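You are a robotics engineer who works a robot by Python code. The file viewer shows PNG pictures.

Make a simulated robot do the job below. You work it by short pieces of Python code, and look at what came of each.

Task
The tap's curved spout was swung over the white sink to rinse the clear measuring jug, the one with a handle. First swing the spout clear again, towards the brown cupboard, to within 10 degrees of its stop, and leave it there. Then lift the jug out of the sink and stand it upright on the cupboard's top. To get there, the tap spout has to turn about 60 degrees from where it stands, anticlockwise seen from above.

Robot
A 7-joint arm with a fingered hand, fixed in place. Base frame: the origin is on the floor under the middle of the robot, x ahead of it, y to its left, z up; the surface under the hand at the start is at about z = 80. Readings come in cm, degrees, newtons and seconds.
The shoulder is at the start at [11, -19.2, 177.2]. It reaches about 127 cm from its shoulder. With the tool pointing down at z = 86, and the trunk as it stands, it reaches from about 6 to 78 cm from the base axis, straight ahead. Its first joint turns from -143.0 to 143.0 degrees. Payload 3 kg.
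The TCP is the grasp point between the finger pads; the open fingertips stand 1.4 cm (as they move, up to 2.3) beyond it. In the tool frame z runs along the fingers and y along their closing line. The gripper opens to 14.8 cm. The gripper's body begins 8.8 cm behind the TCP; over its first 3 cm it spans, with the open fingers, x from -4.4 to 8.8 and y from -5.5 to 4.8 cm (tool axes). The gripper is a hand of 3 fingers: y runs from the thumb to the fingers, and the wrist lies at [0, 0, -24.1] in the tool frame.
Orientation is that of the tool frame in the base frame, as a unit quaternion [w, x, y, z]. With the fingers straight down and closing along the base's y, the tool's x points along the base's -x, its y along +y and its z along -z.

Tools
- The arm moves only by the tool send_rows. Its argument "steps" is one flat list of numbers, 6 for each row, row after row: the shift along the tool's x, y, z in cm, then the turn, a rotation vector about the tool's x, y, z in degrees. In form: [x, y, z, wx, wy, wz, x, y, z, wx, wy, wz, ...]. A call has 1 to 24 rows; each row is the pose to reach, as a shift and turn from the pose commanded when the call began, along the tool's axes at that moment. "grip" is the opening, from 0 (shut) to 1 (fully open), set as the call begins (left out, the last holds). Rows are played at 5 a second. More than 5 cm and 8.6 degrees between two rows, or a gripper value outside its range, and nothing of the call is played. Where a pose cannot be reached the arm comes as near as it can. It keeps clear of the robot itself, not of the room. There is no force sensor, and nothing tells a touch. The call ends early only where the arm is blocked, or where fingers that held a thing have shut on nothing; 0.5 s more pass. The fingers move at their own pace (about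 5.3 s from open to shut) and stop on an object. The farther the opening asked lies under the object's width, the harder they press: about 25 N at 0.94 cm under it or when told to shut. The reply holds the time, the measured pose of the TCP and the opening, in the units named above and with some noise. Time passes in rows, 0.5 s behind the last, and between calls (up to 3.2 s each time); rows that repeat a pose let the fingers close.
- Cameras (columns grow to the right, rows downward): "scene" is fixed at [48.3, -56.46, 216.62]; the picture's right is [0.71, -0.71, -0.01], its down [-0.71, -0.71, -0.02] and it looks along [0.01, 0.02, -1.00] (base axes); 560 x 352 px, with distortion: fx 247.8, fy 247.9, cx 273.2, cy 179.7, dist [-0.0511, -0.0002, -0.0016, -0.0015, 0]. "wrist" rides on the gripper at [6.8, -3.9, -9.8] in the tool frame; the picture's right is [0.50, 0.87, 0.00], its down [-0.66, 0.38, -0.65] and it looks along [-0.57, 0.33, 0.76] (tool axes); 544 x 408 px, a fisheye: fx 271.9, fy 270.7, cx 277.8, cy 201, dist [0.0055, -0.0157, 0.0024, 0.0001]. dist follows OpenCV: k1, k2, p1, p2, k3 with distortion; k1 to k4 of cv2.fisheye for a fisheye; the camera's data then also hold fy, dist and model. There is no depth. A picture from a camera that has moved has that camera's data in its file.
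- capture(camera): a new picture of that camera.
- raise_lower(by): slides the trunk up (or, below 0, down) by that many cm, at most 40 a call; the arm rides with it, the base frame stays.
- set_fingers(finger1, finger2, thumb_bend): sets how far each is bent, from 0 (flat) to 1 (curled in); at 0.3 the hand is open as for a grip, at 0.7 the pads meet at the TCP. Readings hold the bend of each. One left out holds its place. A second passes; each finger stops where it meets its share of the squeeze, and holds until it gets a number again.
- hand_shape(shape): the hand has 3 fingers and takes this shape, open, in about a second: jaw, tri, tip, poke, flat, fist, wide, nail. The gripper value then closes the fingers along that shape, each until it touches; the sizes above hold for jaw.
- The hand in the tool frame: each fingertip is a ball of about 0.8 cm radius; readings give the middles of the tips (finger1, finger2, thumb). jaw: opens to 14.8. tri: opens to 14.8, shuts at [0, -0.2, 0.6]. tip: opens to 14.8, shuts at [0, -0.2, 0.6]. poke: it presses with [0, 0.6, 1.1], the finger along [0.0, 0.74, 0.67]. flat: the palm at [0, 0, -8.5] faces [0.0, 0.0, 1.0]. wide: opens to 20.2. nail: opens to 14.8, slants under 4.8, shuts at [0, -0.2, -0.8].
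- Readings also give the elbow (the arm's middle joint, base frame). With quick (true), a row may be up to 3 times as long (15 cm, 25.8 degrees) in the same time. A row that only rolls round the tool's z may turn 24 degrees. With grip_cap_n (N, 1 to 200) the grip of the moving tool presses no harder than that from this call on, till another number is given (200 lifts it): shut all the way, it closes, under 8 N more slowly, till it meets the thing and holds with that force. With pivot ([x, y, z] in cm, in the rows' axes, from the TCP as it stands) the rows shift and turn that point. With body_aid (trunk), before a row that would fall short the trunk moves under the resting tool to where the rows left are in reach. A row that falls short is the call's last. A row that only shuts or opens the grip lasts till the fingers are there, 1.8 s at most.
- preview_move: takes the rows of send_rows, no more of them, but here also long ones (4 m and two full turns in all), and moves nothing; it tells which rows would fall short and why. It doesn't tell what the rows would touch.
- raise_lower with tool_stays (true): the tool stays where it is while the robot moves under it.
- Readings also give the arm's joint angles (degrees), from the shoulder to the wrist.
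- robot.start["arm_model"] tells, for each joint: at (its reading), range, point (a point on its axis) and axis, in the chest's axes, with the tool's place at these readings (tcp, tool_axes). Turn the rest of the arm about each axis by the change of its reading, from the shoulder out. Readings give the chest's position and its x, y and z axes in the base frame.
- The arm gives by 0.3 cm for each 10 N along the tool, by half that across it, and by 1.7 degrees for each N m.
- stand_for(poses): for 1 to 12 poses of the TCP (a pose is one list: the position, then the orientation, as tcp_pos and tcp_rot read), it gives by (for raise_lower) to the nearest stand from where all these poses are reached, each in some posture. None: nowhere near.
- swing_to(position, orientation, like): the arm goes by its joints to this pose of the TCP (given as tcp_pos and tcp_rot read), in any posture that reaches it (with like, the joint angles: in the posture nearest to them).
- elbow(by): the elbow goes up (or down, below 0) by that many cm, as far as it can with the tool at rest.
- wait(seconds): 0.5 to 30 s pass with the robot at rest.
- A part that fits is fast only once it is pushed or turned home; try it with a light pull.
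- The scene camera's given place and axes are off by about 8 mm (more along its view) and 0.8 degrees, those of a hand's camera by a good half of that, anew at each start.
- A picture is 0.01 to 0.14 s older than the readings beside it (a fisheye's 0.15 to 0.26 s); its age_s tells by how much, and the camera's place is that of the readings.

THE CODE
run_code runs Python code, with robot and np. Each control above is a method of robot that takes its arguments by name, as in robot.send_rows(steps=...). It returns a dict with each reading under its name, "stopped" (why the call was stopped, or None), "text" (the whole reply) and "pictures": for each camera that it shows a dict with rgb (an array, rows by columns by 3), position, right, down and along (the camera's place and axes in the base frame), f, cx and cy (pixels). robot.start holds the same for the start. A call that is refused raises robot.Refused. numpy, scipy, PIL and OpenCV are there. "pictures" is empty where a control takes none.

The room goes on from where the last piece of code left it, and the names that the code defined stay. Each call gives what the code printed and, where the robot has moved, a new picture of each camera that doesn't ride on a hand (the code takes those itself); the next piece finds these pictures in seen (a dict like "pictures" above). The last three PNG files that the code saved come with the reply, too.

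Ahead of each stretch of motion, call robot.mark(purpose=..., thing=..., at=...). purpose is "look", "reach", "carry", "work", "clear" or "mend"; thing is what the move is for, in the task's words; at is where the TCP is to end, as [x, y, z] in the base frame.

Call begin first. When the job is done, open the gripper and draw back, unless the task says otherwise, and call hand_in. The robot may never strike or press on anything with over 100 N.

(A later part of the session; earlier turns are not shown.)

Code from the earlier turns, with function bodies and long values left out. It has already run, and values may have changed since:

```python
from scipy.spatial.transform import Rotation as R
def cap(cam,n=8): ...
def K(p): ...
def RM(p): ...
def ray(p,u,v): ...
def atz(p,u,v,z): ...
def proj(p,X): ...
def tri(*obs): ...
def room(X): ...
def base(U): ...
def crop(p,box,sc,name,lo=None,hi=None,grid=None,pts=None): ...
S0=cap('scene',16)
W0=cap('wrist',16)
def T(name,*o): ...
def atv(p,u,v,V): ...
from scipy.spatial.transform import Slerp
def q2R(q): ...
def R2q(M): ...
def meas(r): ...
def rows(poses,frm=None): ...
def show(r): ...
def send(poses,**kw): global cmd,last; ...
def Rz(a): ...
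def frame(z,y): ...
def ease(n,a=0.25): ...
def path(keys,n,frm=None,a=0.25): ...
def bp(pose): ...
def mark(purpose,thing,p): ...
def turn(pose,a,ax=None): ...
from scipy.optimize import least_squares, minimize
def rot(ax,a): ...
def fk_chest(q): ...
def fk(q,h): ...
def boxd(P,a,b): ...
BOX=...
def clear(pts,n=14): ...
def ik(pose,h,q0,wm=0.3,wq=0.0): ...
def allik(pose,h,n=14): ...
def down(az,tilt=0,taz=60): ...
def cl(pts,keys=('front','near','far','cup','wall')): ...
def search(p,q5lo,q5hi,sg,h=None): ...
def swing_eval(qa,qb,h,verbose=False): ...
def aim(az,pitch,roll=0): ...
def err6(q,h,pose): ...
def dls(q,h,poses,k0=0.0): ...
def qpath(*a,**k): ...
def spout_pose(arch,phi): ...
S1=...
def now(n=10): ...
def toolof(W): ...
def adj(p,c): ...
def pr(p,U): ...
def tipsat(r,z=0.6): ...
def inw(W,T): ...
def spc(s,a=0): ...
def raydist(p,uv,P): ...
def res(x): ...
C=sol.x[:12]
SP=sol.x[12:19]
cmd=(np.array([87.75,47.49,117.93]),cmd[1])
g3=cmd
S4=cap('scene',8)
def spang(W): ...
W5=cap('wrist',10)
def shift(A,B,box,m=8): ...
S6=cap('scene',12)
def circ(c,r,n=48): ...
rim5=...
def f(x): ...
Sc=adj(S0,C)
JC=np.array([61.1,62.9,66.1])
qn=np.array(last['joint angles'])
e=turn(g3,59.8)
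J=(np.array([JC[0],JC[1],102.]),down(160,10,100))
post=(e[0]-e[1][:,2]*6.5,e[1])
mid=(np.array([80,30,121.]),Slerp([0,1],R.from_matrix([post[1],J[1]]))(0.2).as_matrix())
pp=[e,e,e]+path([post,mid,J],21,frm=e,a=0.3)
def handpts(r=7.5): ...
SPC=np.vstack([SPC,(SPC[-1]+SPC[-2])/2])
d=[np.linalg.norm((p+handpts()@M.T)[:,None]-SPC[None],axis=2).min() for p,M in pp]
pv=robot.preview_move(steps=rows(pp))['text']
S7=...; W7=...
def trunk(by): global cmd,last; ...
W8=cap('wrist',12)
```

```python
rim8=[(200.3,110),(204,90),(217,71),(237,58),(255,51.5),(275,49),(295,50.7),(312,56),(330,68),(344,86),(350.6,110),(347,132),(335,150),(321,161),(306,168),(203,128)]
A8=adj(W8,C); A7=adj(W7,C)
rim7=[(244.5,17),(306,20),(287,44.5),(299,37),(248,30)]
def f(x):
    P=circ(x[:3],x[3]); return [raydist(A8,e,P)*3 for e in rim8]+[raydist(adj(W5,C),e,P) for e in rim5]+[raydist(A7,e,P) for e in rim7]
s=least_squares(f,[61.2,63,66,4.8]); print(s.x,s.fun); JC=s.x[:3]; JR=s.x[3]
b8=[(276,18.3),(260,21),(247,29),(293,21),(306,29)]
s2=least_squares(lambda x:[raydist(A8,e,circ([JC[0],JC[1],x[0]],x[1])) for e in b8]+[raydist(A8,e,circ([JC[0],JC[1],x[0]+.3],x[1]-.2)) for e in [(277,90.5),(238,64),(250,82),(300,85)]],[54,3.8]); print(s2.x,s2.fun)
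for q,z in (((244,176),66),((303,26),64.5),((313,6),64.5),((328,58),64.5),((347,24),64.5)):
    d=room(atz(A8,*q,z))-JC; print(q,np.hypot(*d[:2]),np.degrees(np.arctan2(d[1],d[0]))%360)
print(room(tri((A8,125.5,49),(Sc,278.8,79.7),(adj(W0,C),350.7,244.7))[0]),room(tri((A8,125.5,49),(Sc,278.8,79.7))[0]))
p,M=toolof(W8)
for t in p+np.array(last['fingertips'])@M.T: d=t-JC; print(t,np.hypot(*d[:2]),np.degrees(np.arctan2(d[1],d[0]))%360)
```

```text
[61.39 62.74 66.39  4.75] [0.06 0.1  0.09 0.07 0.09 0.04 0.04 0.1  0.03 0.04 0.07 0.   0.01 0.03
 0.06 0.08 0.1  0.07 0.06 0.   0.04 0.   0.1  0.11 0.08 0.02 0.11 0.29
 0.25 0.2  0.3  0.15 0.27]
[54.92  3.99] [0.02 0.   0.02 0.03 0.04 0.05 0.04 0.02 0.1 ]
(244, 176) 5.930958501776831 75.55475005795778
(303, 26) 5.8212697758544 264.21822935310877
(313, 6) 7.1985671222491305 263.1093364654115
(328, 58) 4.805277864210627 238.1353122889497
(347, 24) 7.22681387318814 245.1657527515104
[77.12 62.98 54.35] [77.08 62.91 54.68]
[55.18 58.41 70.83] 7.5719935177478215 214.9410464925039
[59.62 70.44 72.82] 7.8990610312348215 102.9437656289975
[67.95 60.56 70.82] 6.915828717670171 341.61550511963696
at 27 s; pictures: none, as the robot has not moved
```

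```python
cmd=(np.array([60.88,62.99,72.08]),cmd[1])
r=trunk(-9)
if not r['stopped']:
    gj=(np.array([61.41,62.64,63.08]),cmd[1])
    r=send([((cmd[0]+gj[0])/2,gj[1])]+[gj]*7,grip=0,grip_cap_n=18)
W9=cap('wrist',12); print(toolof(W9)[0])
p,M=toolof(W9)
for t in p+np.array(last['fingertips'])@M.T: d=t-JC; print(t,np.hypot(*d[:2]),np.degrees(np.arctan2(d[1],d[0]))%360)
JM=np.vstack([circ(JC,4.75,16),circ([JC[0],JC[1],54.7],4,12)])
crop(W9,(0,0,544,408),2,'a.png',grid=50,pts=pr(adj(W9,C),JM))
```

```text
t 29.2 stop None room [60.8  62.93 63.17] err(tool) [ 0.07  0.06 -0.1 ] [-0.   -0.09 -0.06] gap 13.25 bend [0.34, 0.34, 0.34]
  tips [[6.41, 3.74, 0.58], [-6.57, 3.76, 0.55], [0.03, -7.53, 0.6]] q [-36.6, 19.9, 15.8, 5.5, -157.0, 26.2, 71.2] elbow [46.5  37.58 98.68] trunk [-50.0, 39.0]
[0.27, -0.08, 129.84]
t 31.5 stop None room [61.38 62.67 62.88] err(tool) [0.01 0.02 0.2 ] [-0.   -0.09 -0.06] gap 8.56 bend [0.48, 0.48, 0.46]
  tips [[4.2, 2.39, 0.64], [-4.29, 2.41, 0.59], [-0.03, -5.3, 0.52]] q [-36.2, 19.9, 15.9, 5.4, -157.0, 26.1, 70.6] elbow [47.09 37.06 98.68] trunk [-50.0, 39.0]
[61.4  62.7  62.95]
[57.7  59.7  61.89] 4.778721161941169 219.53805058921773
[60.58 67.58 63.22] 4.9012851761050324 99.5016864397292
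[66.37 61.06 61.99] 5.263087355472171 341.3242939492459
at 32 s; pictures: scene, a.png
```

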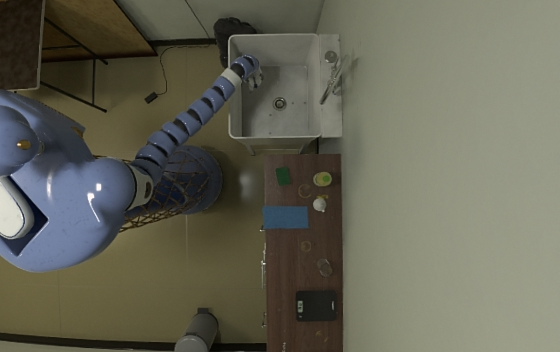

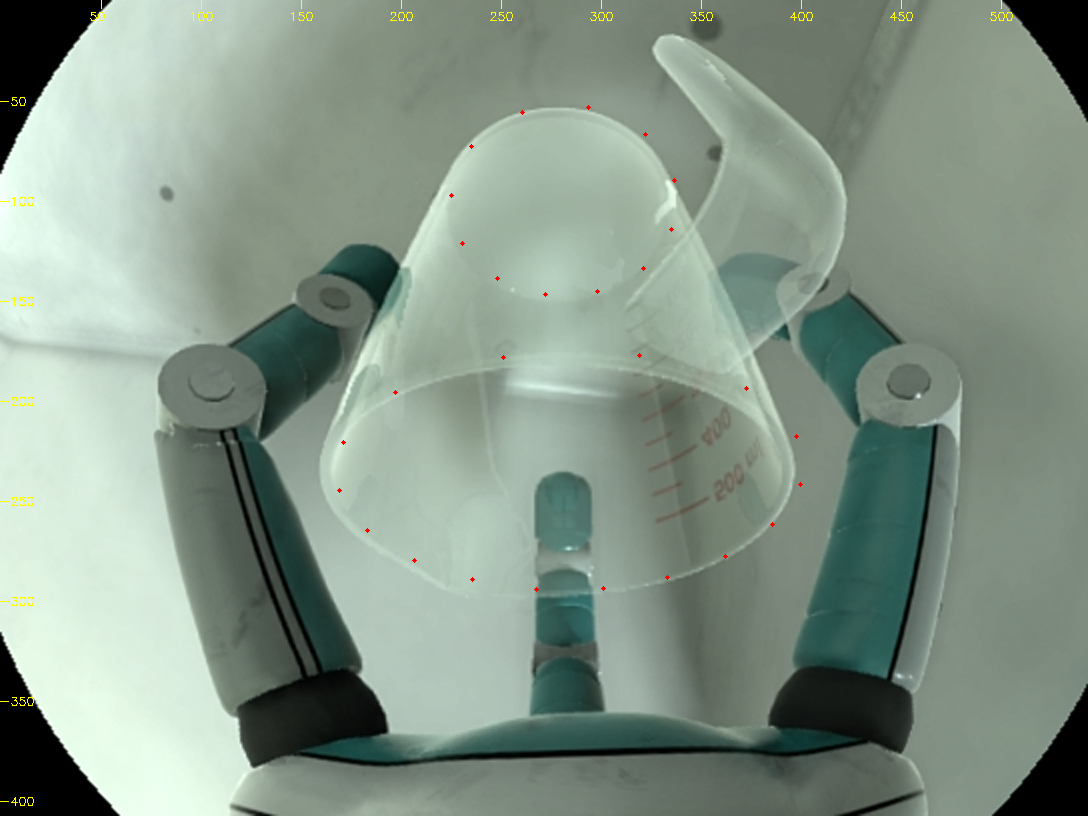

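```python
T9=toolof(W9); JT=(JM-T9[0])@T9[1]
mark('carry','measuring jug',[81,-46,88.4])
r=trunk(39)
W10=cap('wrist',10); S10=cap('scene',10); p,M=toolof(W10); print(p)
print([shift(W9,W10,b) for b in ((320,190,385,265),(325,12,425,130),(155,200,200,280),(240,48,320,80))])
crop(W10,(0,0,544,408),2,'a.png',grid=50,pts=pr(adj(W10,C),p+JT@M.T))
crop(S10,(250,140,355,330),6,'b.png',grid=10,pts=pr(Sc,np.vstack([circ([81,-46,80],4.75,16),circ([81,-46,80],9,16)])))
for q in ((285,228),(297,290),(325,268),(265,260),(306,246)): print(q,room(atz(Sc,*q,80)))
```

```text
t 36.8 stop None room [ 61.39  62.64 101.93] err(tool) [0.03 0.   0.15] [-0.   -0.09 -0.06] gap 8.49 bend [0.48, 0.48, 0.46]
  tips [[4.2, 2.39, 0.64], [-4.28, 2.48, 0.61], [-0.03, -5.3, 0.52]] q [-36.7, 19.8, 16.2, 5.4, -156.6, 26.2, 70.6] elbow [ 46.8   37.18 137.62] trunk [-89.0, 0.0]
[0.33, 0.01, 168.74]
[ 61.42  62.62 102.02]
[(8.0, -8.0, 0.36), (0.875, 0.875, 0.21), (1.0, 1.875, 0.69), (-0.125, 0.75, 0.56)]
(285, 228) [ 78.67 -29.41  80.  ]
(297, 290) [ 84.75 -63.47  80.  ]
(325, 268) [100.16 -51.63  80.  ]
(265, 260) [ 67.54 -46.72  80.  ]
(306, 246) [ 89.94 -39.4   80.  ]
at 37 s; pictures: scene, a.png, b.png
```

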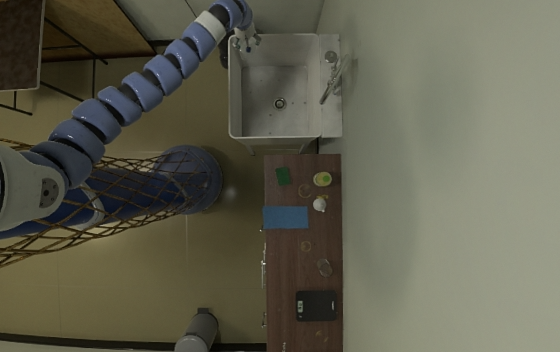

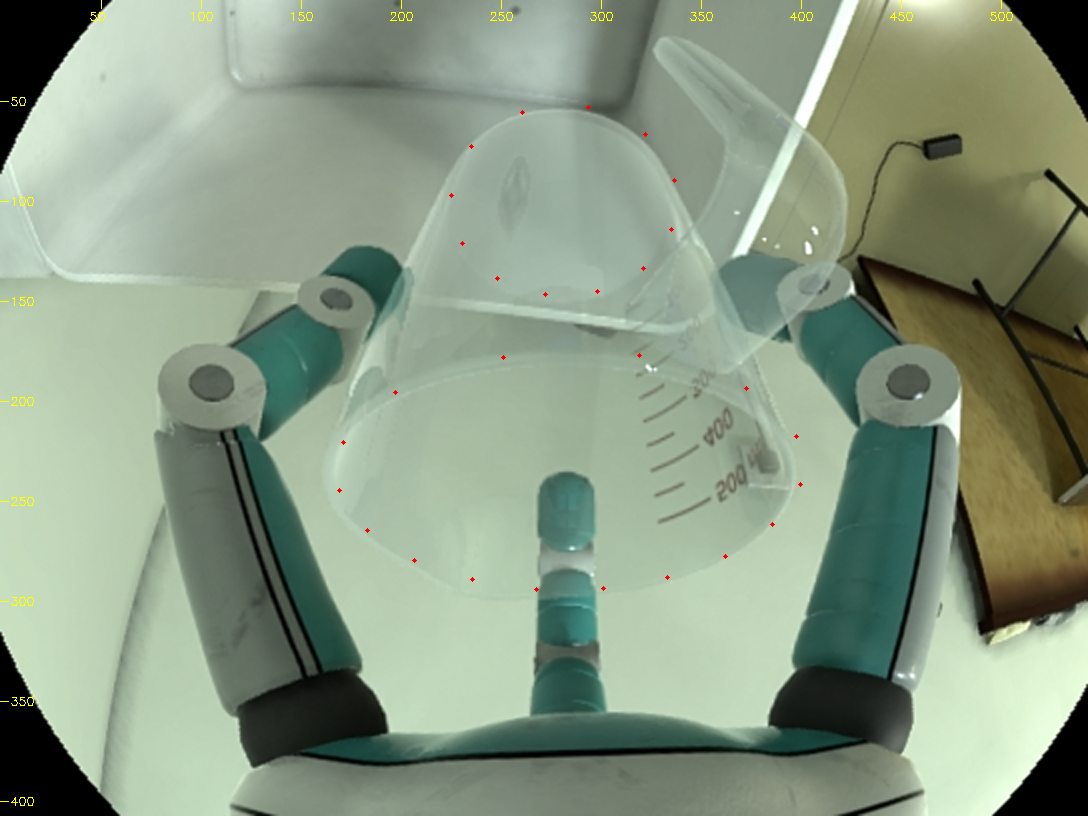

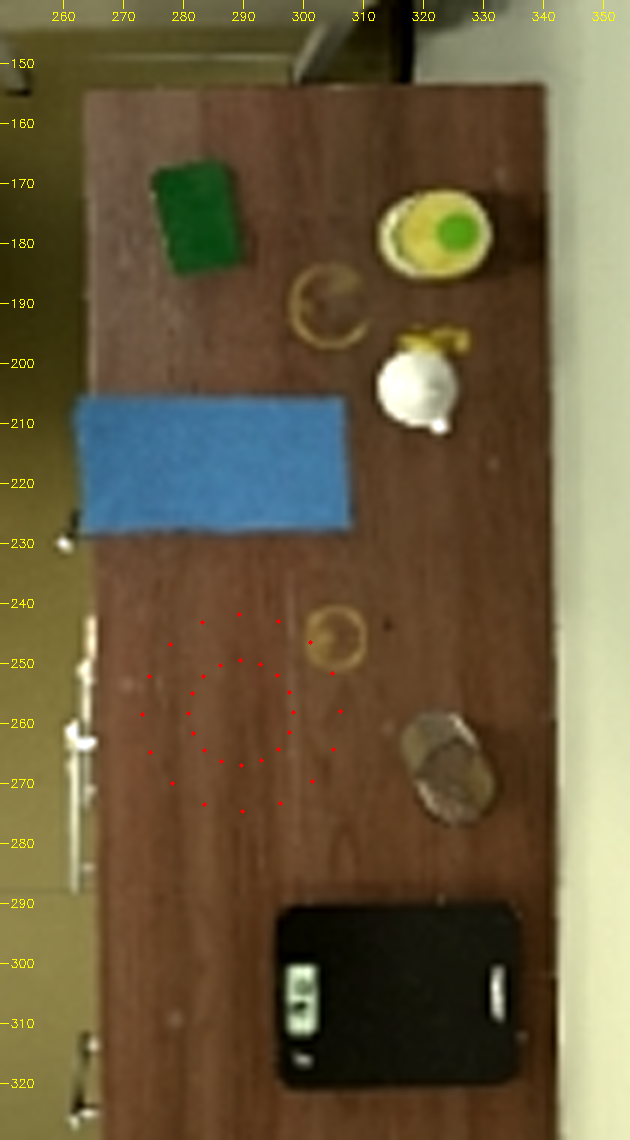

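```python
CH=np.array([0.3,0,168.75])
qn=np.array(last['joint angles']); M0=cmd[1]
PL=np.array([80,-44.])
def carry(rz,n=34):
    keys=[(np.array([73,20,102.5]),Rz(rz*.4)@M0),(np.array([79,-30,98.5]),Rz(rz*.9)@M0),(np.r_[PL,91.5],Rz(rz)@M0)]
    return qpath(keys,n,a=0.3)
for rz in (-60,-70,-80,-90):
    pp=carry(rz,20)+[(np.r_[PL,87.5],Rz(rz)@M0),(np.r_[PL,105],Rz(rz)@M0)]
    o=dls(qn,0,pp); print(rz,o[[5,10,15,20,21]].round(0),robot.preview_move(steps=rows(pp))['text'].split('\n')[0][:200])
```

```text
-60 [[ -22.    7.   28.   19. -122.   32.   92.    0.]
 [  13.    2.   36.   23. -103.   30.   89.    0.]
 [  22.    6.   35.   11. -109.   28.   55.    0.]
 [  64.   20.   11.    0. -156.   20.   30.    0.]
 [  64.   20.   11.    0. -156.   20.   30.   17.]] every row is in reach
-70 [[ -22.    7.   29.   19. -122.   32.   95.    0.]
 [  13.    2.   36.   23. -103.   29.   96.    0.]
 [  23.    6.   35.   12. -108.   28.   66.    0.]
 [  58.   19.   14.    0. -152.   20.   39.    0.]
 [  65.   30.   14.  -10. -162.   18.   30.    5.]] every row is in reach
-80 [[ -23.    7.   29.   19. -121.   31.   97.    0.]
 [  15.    2.   35.   24. -106.   30.  102.    0.]
 [  24.    5.   35.   13. -108.   27.   78.    0.]
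 [  53.   18.   17.    1. -148.   20.   49.    0.]
 [  54.   18.   17.    1. -143.   20.   49.   17.]] every row is in reach
-90 [[ -24.    7.   29.   19. -121.   31.  100.    0.]
 [  14.    2.   35.   24. -107.   29.  109.    0.]
 [  24.    5.   35.   14. -109.   27.   89.    0.]
 [  49.   17.   19.    1. -146.   20.   60.    0.]
 [  50.   17.   19.    1. -142.   20.   60.   17.]] every row is in reach
at 37 s; pictures: scene
```

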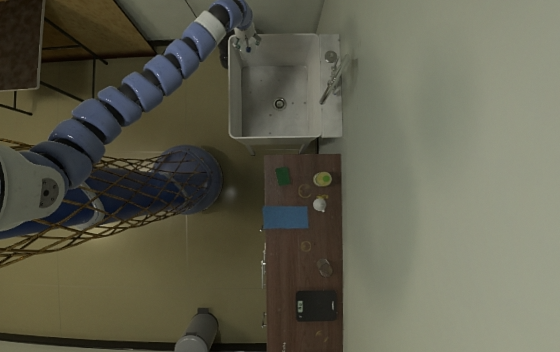

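```python
PL=np.array([80,-42.]); rz=-80
pp=path([(np.array([73,20,102.5]),Rz(rz*.4)@M0),(np.array([79.3,-29,98.5]),Rz(rz*.9)@M0),(np.r_[PL,91.5],Rz(rz)@M0)],24,a=0.28)
pv=robot.preview_move(steps=rows(pp))['text']; print(pv)
if pv.startswith('every'):
    mark('carry','measuring jug',np.r_[PL,88.4])
    r=send(pp,quick=True)
    W11=cap('wrist',10); S11=cap('scene',6); p,M=toolof(W11); print(p)
    crop(W11,(0,0,544,408),2,'a.png',grid=50,pts=pr(adj(W11,C),np.vstack([p+JT@M.T]+[room(atz(Sc,*q,80)) for q in ((314,243.6),(305.5,245.8),(308,227.6),(331.7,216.7),(340.5,153.5))])))
    crop(S10,(295,205,345,280),14,'b.png',grid=5)
```

```text
max step 5.811213117712485 4.5820077754884405
every row is in reach
fingertips at the last pose, as now bent (base frame): [[26.7, -81.6, 90.4], [31.5, -88.4, 91.7], [22.8, -89.4, 90.4]]
t 42.4 stop None room [ 80.12 -41.92  91.49] err(tool) [-0.1   0.09  0.03] [-0.39  0.08 -0.19] gap 8.48 bend [0.48, 0.48, 0.46]
  tips [[4.2, 2.39, 0.64], [-4.2, 2.46, 0.57], [-0.03, -5.3, 0.52]] q [33.5, 13.2, 27.1, 4.6, -130.8, 24.1, 56.7] elbow [ 56.13 -28.48 130.73] trunk [-89.0, 0.0]
[ 80.12 -41.99  91.52]
at 42 s; pictures: scene, a.png, b.png
```

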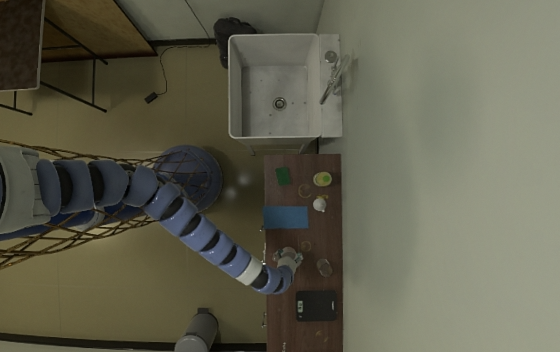

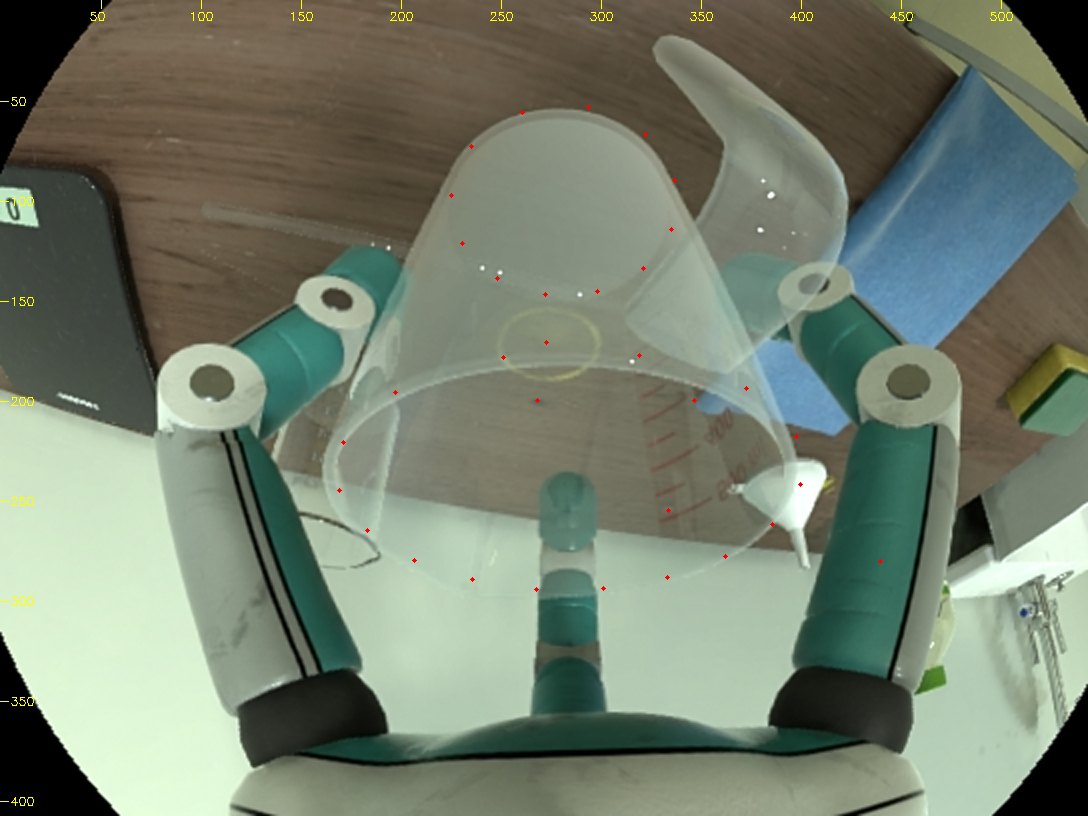

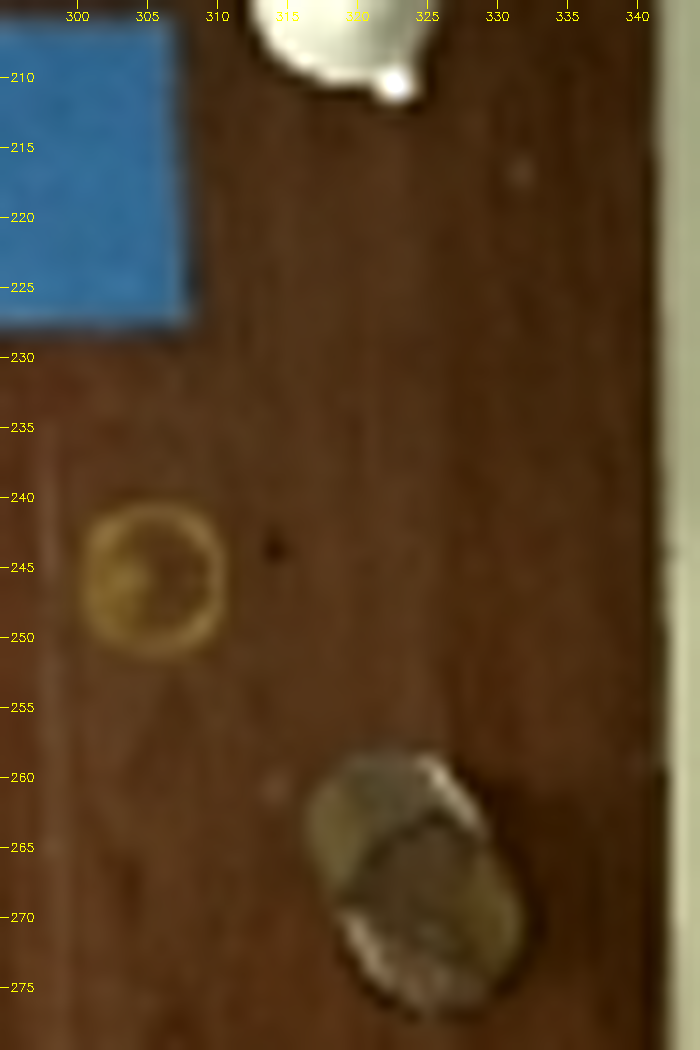

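```python
W11=cap('wrist',20); A11=adj(W11,C)
crop(W11,(70,60,250,170),7,'a.png',grid=10,lo=60,hi=170)
crop(W11,(200,40,380,210),6,'b.png',grid=10,lo=100,hi=170)
Sb=dict(S10); Sb['rgb']=(S10['rgb']+S7['rgb']+S1['rgb']+S4['rgb']+S6['rgb'])/5
crop(Sb,(262,222,322,292),15,'c.png',grid=5,lo=35,hi=105)
for q in ((101,104),(150,113),(200,122),(110,124),(145,136)): print(q,room(atz(A11,*q,80)))
print(room(tri((A11,274.3,171.5),(Sc,305.5,245.8))[0]),room(tri((A11,269,200.7),(Sc,314,243.6))[0]))
# jug base: joint fit from the picture above it and the one in the grasp
A9=adj(W9,C); b9=[(278,53),(255,57.5),(237,71),(300,57),(320,69)]; b9i=[(278,149),(245,139),(305,142)]; b8i=[(277,90.5),(238,64),(250,82),(300,85)]
def f(x):
    o=circ(x[:3],x[3]); i=circ(x[:3]+[0,0,.2],x[3]-.15)
    return [raydist(A8,e,o) for e in b8]+[raydist(A8,e,i) for e in b8i]+[raydist(A9,e,o) for e in b9]+[raydist(A9,e,i) for e in b9i]
s=least_squares(f,[61.4,62.7,54.6,4]); print(s.x,s.fun)
print(room(tri((A8,125.7,49),(A9,83,96.3))[0]),room(tri((A9,83,96.3),(Sc,278.8,79.7))[0]))
```

```text
(101, 104) [ 86.21 -57.61  80.  ]
(150, 113) [ 86.16 -52.36  80.  ]
(200, 122) [ 85.92 -47.54  80.  ]
(110, 124) [ 88.46 -56.71  80.  ]
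(145, 136) [ 89.07 -52.78  80.  ]
[ 89.61 -39.19  80.16] [ 94.28 -38.12  80.17]
[61.41 62.81 54.75  4.  ] [0.01 0.01 0.03 0.05 0.07 0.03 0.09 0.03 0.13 0.03 0.09 0.03 0.06 0.14
 0.03 0.1  0.14]
[76.68 62.73 55.37] [77.05 62.89 54.89]
at 42 s; pictures: a.png, b.png, c.png
```

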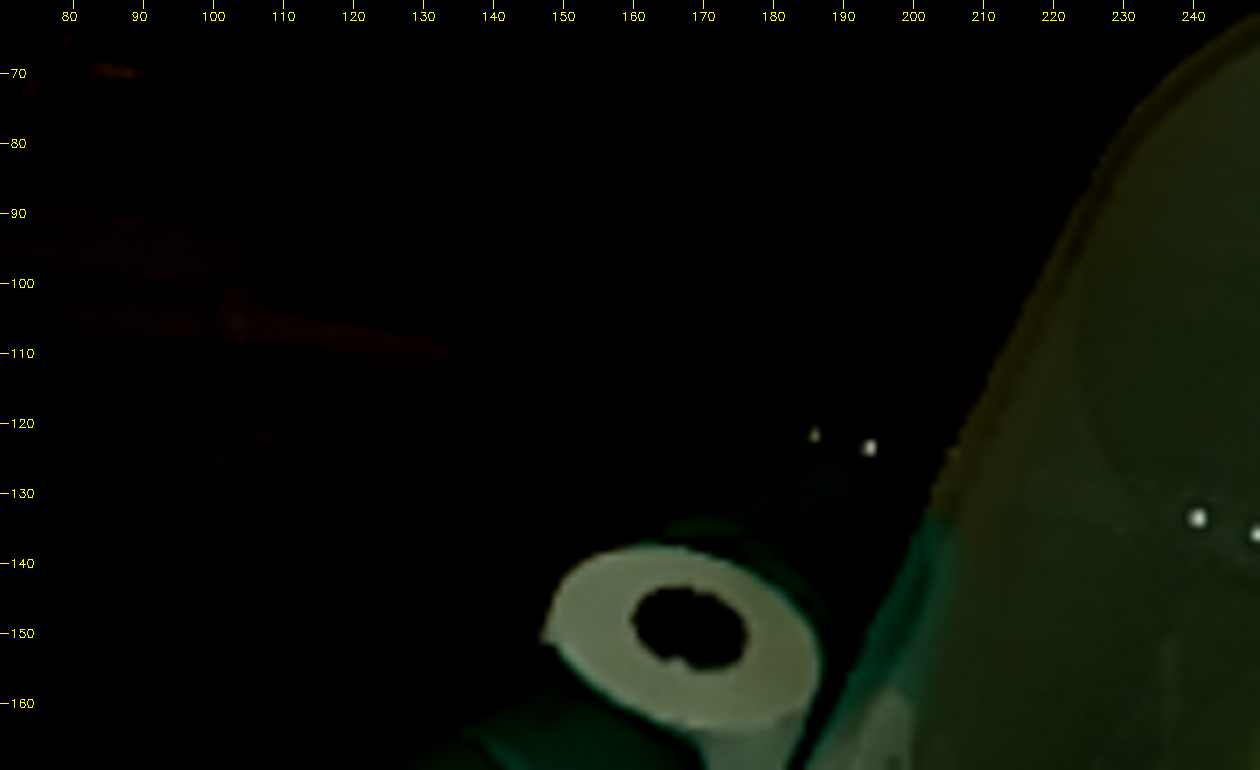

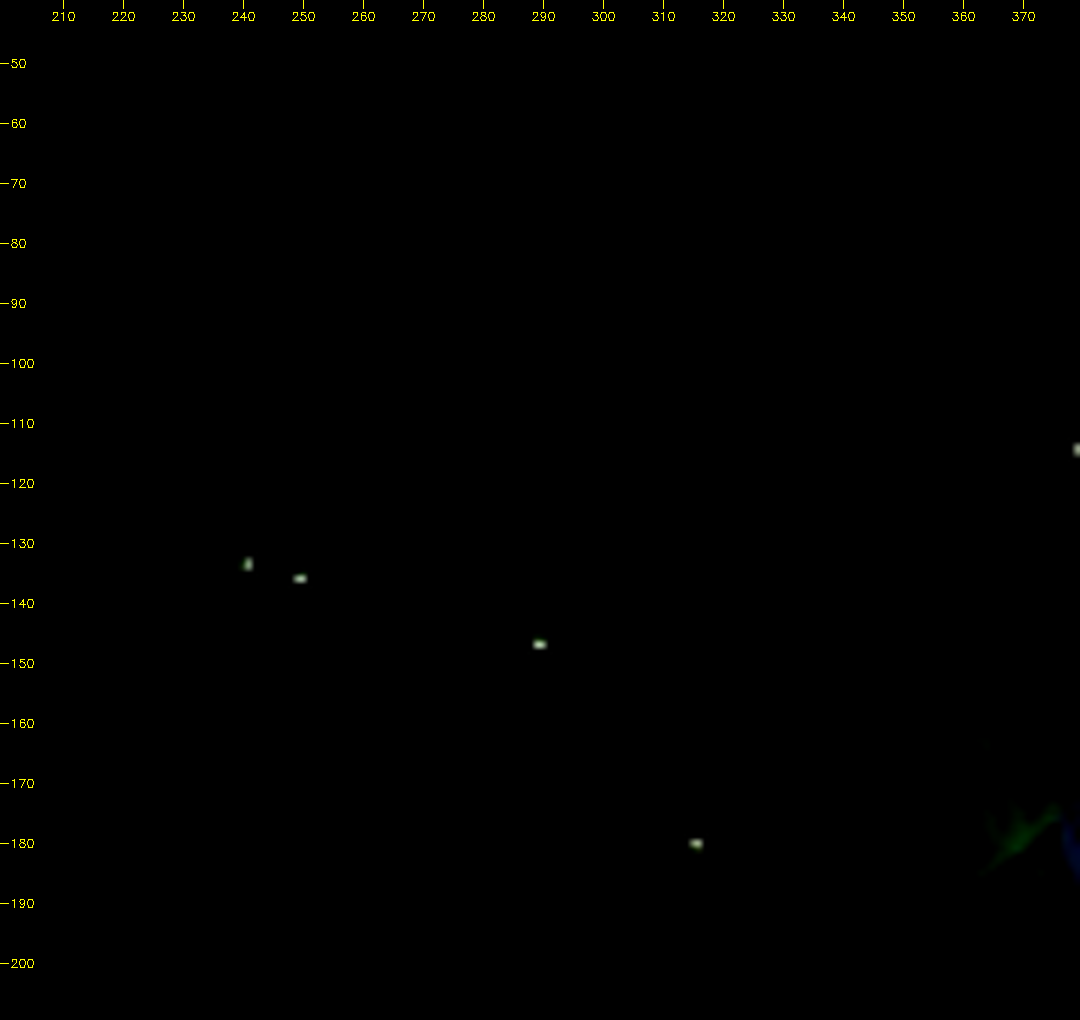

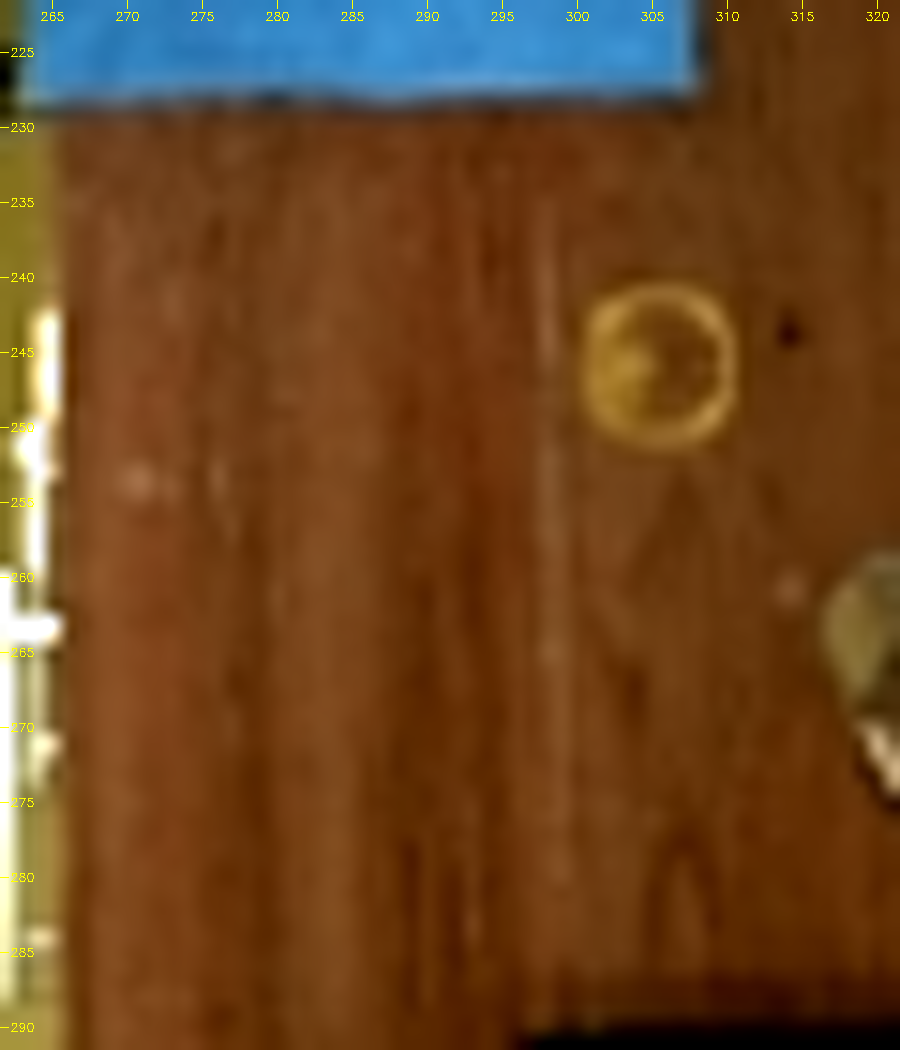

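```python
crop(W11,(70,60,250,170),7,'a.png',grid=10)
crop(W11,(200,0,380,170),6,'b.png',grid=10,hi=np.percentile(W11['rgb'][0:170,200:380],99))
p,M=toolof(W11)
crop(W11,(0,0,544,408),2,'c.png',grid=50,pts=pr(A11,circ([78.3,-42,80],4,24)))
```

```text
at 42 s; pictures: a.png, b.png, c.png
```

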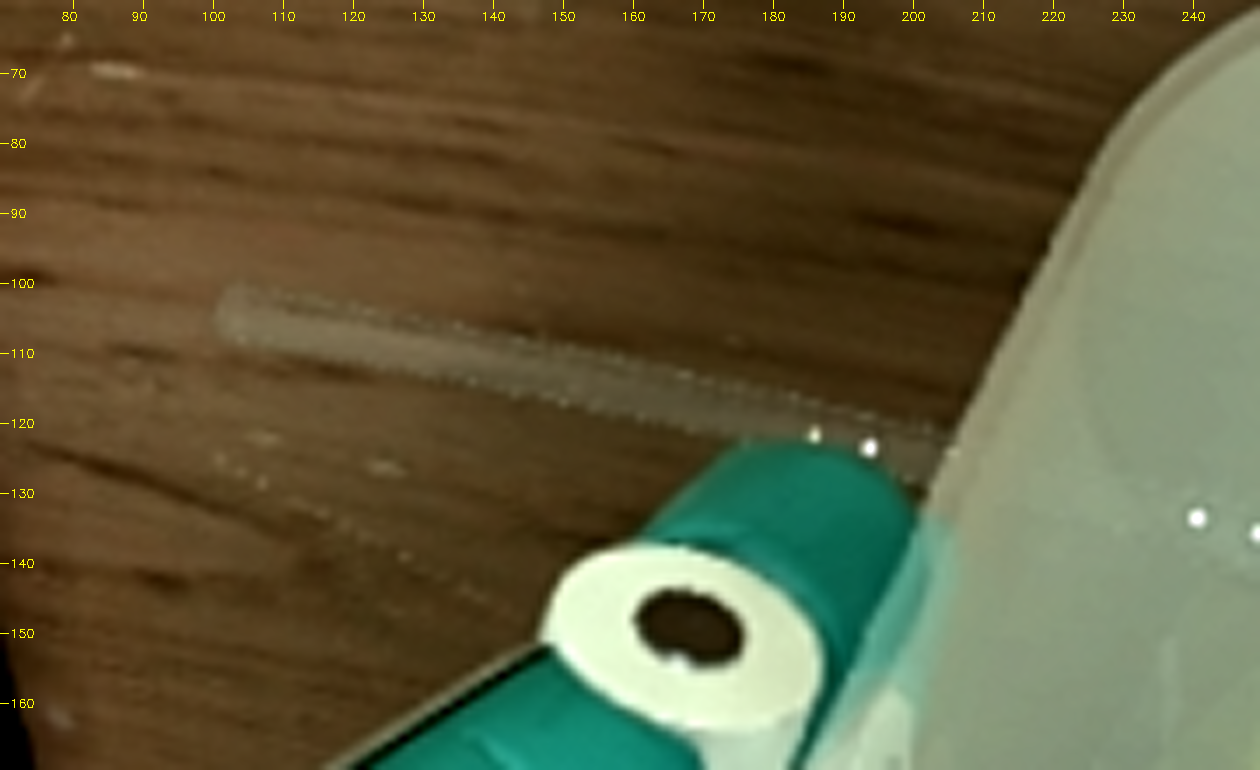

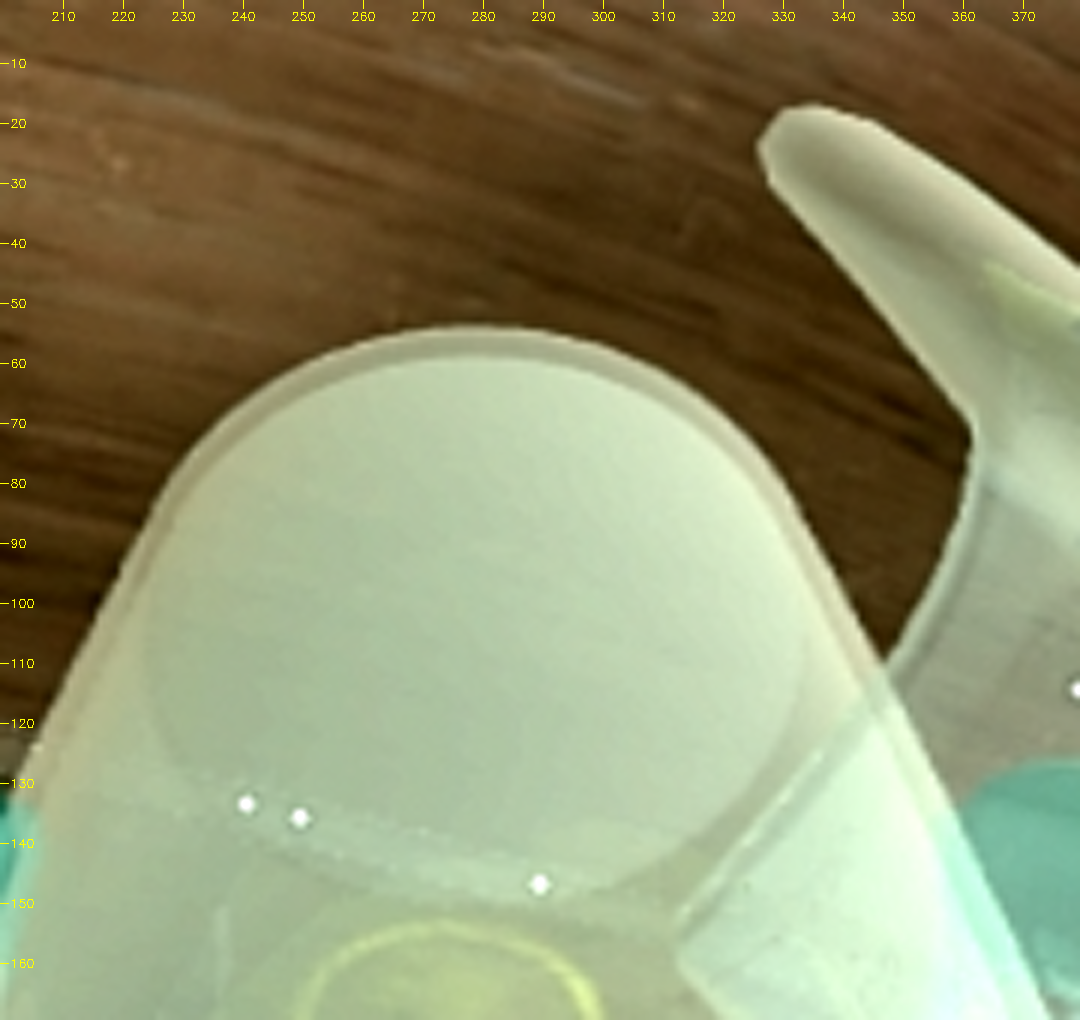

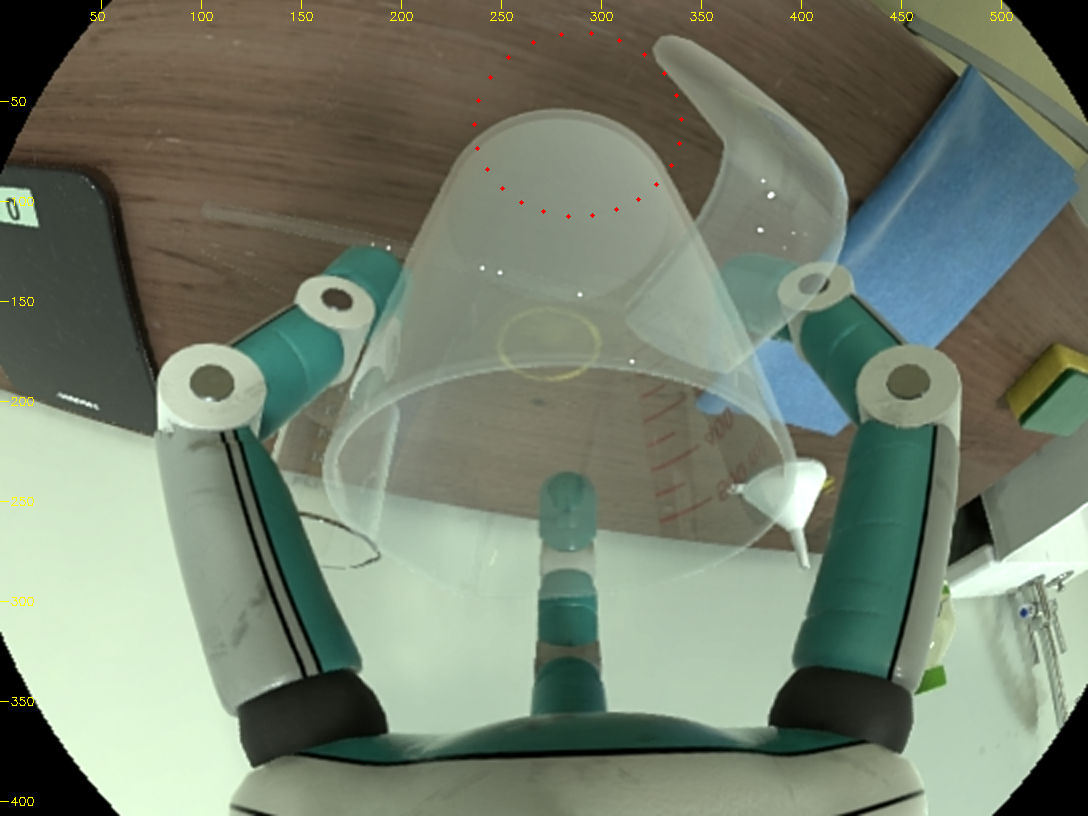

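```python
PL=np.array([78.3,-42.]); Mp=cmd[1]
pp=path([(np.r_[PL,89.3],Mp),(np.r_[PL,88.15],Mp)],8,a=0.5)
pv=robot.preview_move(steps=rows(pp))['text']; print(pv)
if pv.startswith('every'):
    mark('carry','measuring jug',np.r_[PL,88.2])
    r=send(pp)
    W12=cap('wrist',12); p,M=toolof(W12); print(p)
    print([shift(W11,W12,b) for b in ((325,215,385,265),(322,12,365,50),(240,48,320,75),(405,80,430,125),(145,135,190,165),(266,268,298,295))])
    crop(W12,(0,0,544,408),2,'a.png',grid=50,pts=pr(adj(W12,C),p+JT@M.T))
```

```text
max step 0.7522739559771554 1.7645025731731044e-15
every row is in reach
fingertips at the last pose, as now bent (base frame): [[25.5, -80.4, 87.1], [30.3, -87.1, 88.4], [21.6, -88.2, 87.1]]
t 45.2 stop None room [ 78.38 -41.85  88.15] err(tool) [-0.05  0.16  0.02] [-0.23  0.13 -0.1 ] gap 8.51 bend [0.48, 0.48, 0.46]
  tips [[4.2, 2.44, 0.59], [-4.25, 2.51, 0.59], [-0.03, -5.3, 0.52]] q [35.5, 13.2, 25.4, 3.7, -131.4, 22.6, 54.1] elbow [ 55.78 -28.29 128.72] trunk [-89.0, 0.0]
[ 78.46 -41.94  88.18]
[(8.0, -8.0, 0.16), (0.875, 0.75, 0.99), (0.125, 0.25, 0.99), (0.625, 0.875, 0.93), (0.25, 0.125, 1.0), (-0.375, 0.125, 0.79)]
at 45 s; pictures: scene, a.png
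```

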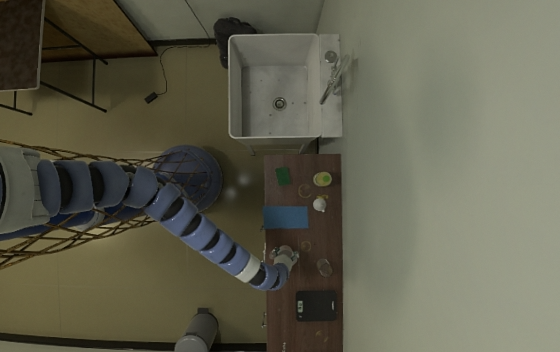

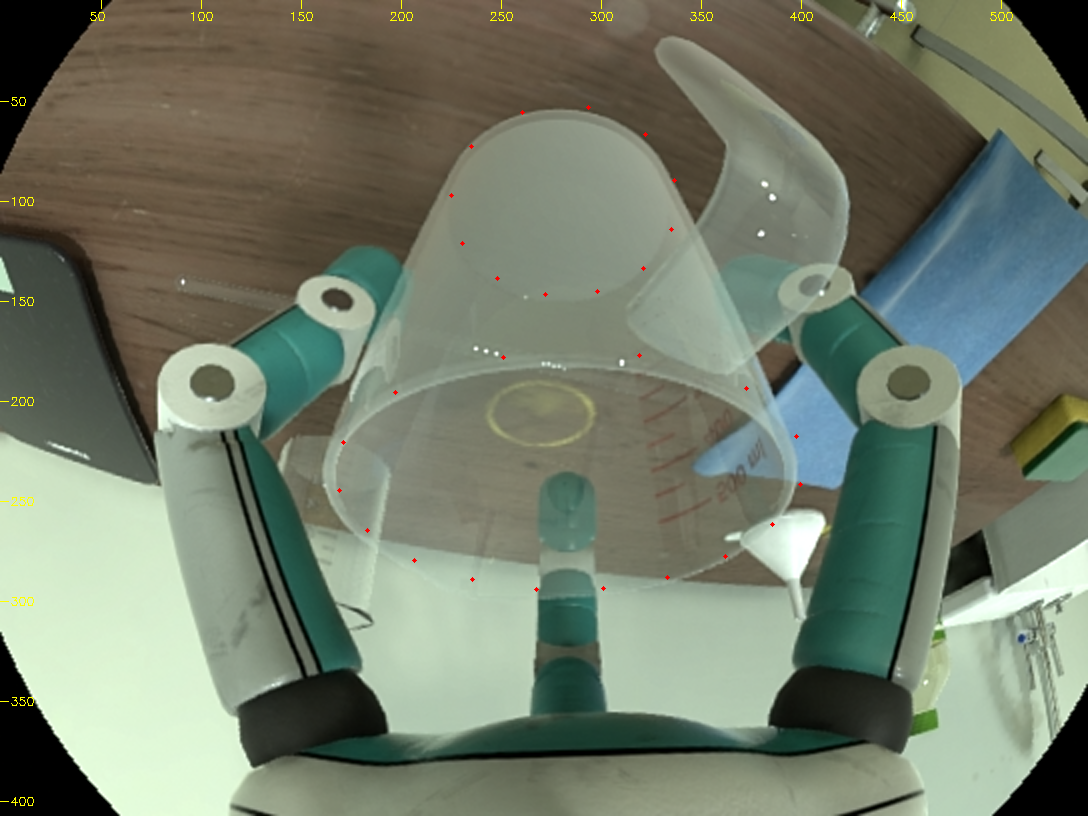

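```python
mark('clear','measuring jug',[77,-42,108])
r=send([(np.r_[PL,88.1],Mp)]*3,grip=0.92)
W13=cap('wrist',12); p,M=toolof(W13); print(p)
print([shift(W12,W13,b) for b in ((322,12,365,50),(240,48,320,75),(405,80,430,105))])
JW=p+JT@M.T
crop(W13,(0,0,544,408),2,'a.png',grid=50,pts=pr(adj(W13,C),JW))
```

```text
t 47.0 stop None room [ 78.5  -41.95  88.14] err(tool) [-0.19  0.09 -0.  ] [-0.23  0.13 -0.1 ] gap 13.67 bend [0.33, 0.33, 0.33]
  tips [[6.59, 3.85, 0.63], [-6.51, 3.78, 0.65], [-0.06, -7.64, 0.65]] q [35.9, 13.4, 25.2, 3.6, -131.9, 22.5, 53.8] elbow [ 55.84 -28.49 128.78] trunk [-89.0, 0.0]
[ 78.54 -41.97  88.12]
[(-1.75, 0.625, 0.99), (-0.875, -0.25, 1.0), (-3.625, 0.875, 0.99)]
at 47 s; pictures: scene, a.png
```

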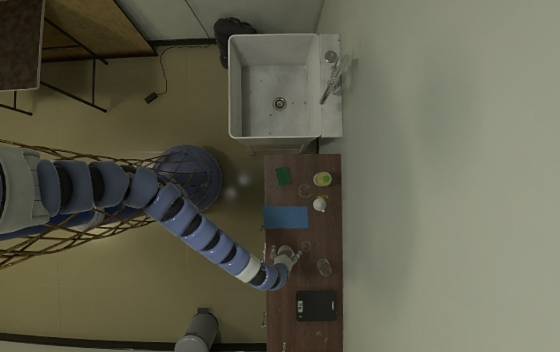

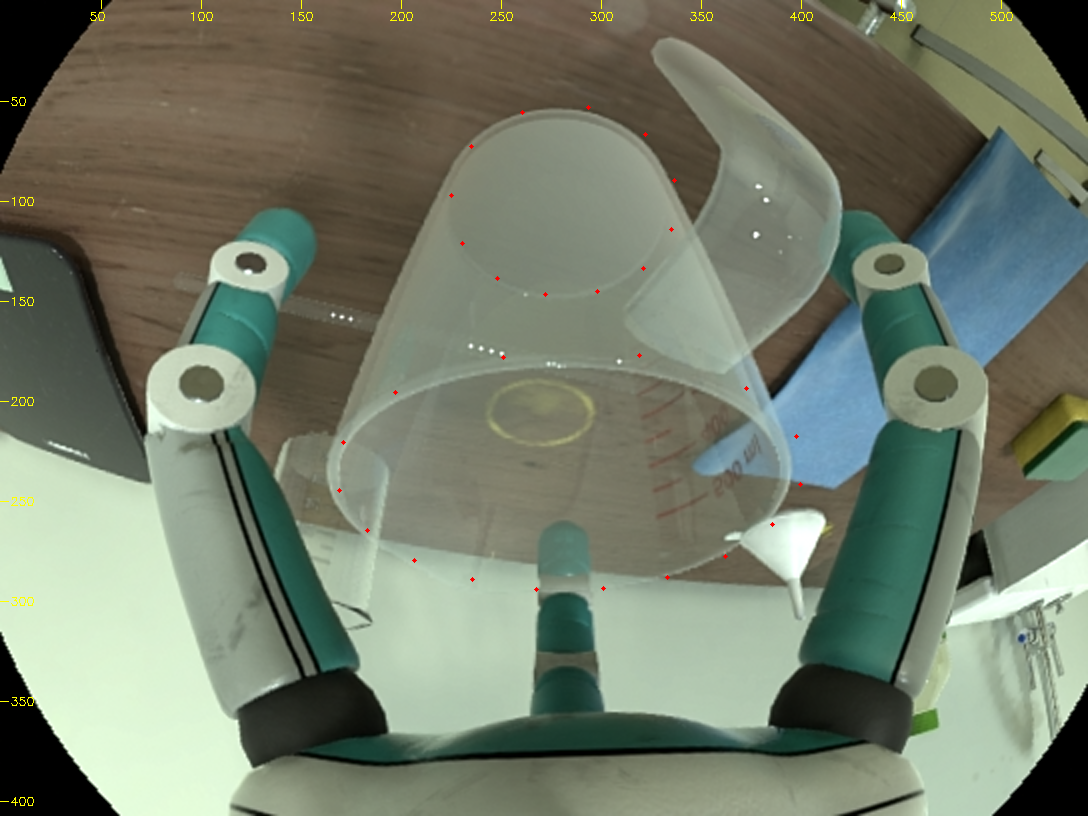

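```python
end=np.array([73,-43.5,110.])
pp=path([(np.r_[PL,98],Mp),(end,Mp)],11,a=0.45)
pv=robot.preview_move(steps=rows(pp))['text']; print(pv)
if pv.startswith('every'):
    mark('clear','measuring jug',end)
    r=send(pp)
    W14=cap('wrist',8); S14=cap('scene',12)
    crop(W14,(0,0,544,408),2,'a.png',grid=50,pts=pr(adj(W14,C),JW))
    a=np.hstack([S1['rgb'][25:330,220:360],S14['rgb'][25:330,220:360]]); crop(dict(rgb=a),(0,0,280,305),4,'b.png')
    print('spout vs at the stop',shift(S6,S14,(334,56,350,76),4),shift(S7,S14,(316,85,330,107),4))
    crop(S14,(290,35,360,115),12,'c.png',grid=10,pts=pr(Sc,spc(SP,59.5)))
```

```text
max step 3.046415835337822 1.7645025731731044e-15
every row is in reach
fingertips at the last pose, as now bent (base frame): [[20.5, -74.8, 108.7], [27.8, -85.6, 110.7], [14.9, -86.8, 108.7]]
t 50.3 stop None room [ 73.03 -43.32 109.98] err(tool) [0.01 0.18 0.04] [-0.08 -0.08 -0.12] gap 13.67 bend [0.33, 0.33, 0.33]
  tips [[6.57, 3.78, 0.63], [-6.51, 3.78, 0.65], [-0.06, -7.64, 0.65]] q [60.3, 8.4, 29.7, 21.8, -115.2, 35.2, 83.9] elbow [ 43.26 -37.83 135.23] trunk [-89.0, 0.0]
spout vs at the stop (0.0, 0.0, 1.0) (0.0, 0.0, 1.0)
at 50 s; pictures: scene, a.png, b.png, c.png
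```

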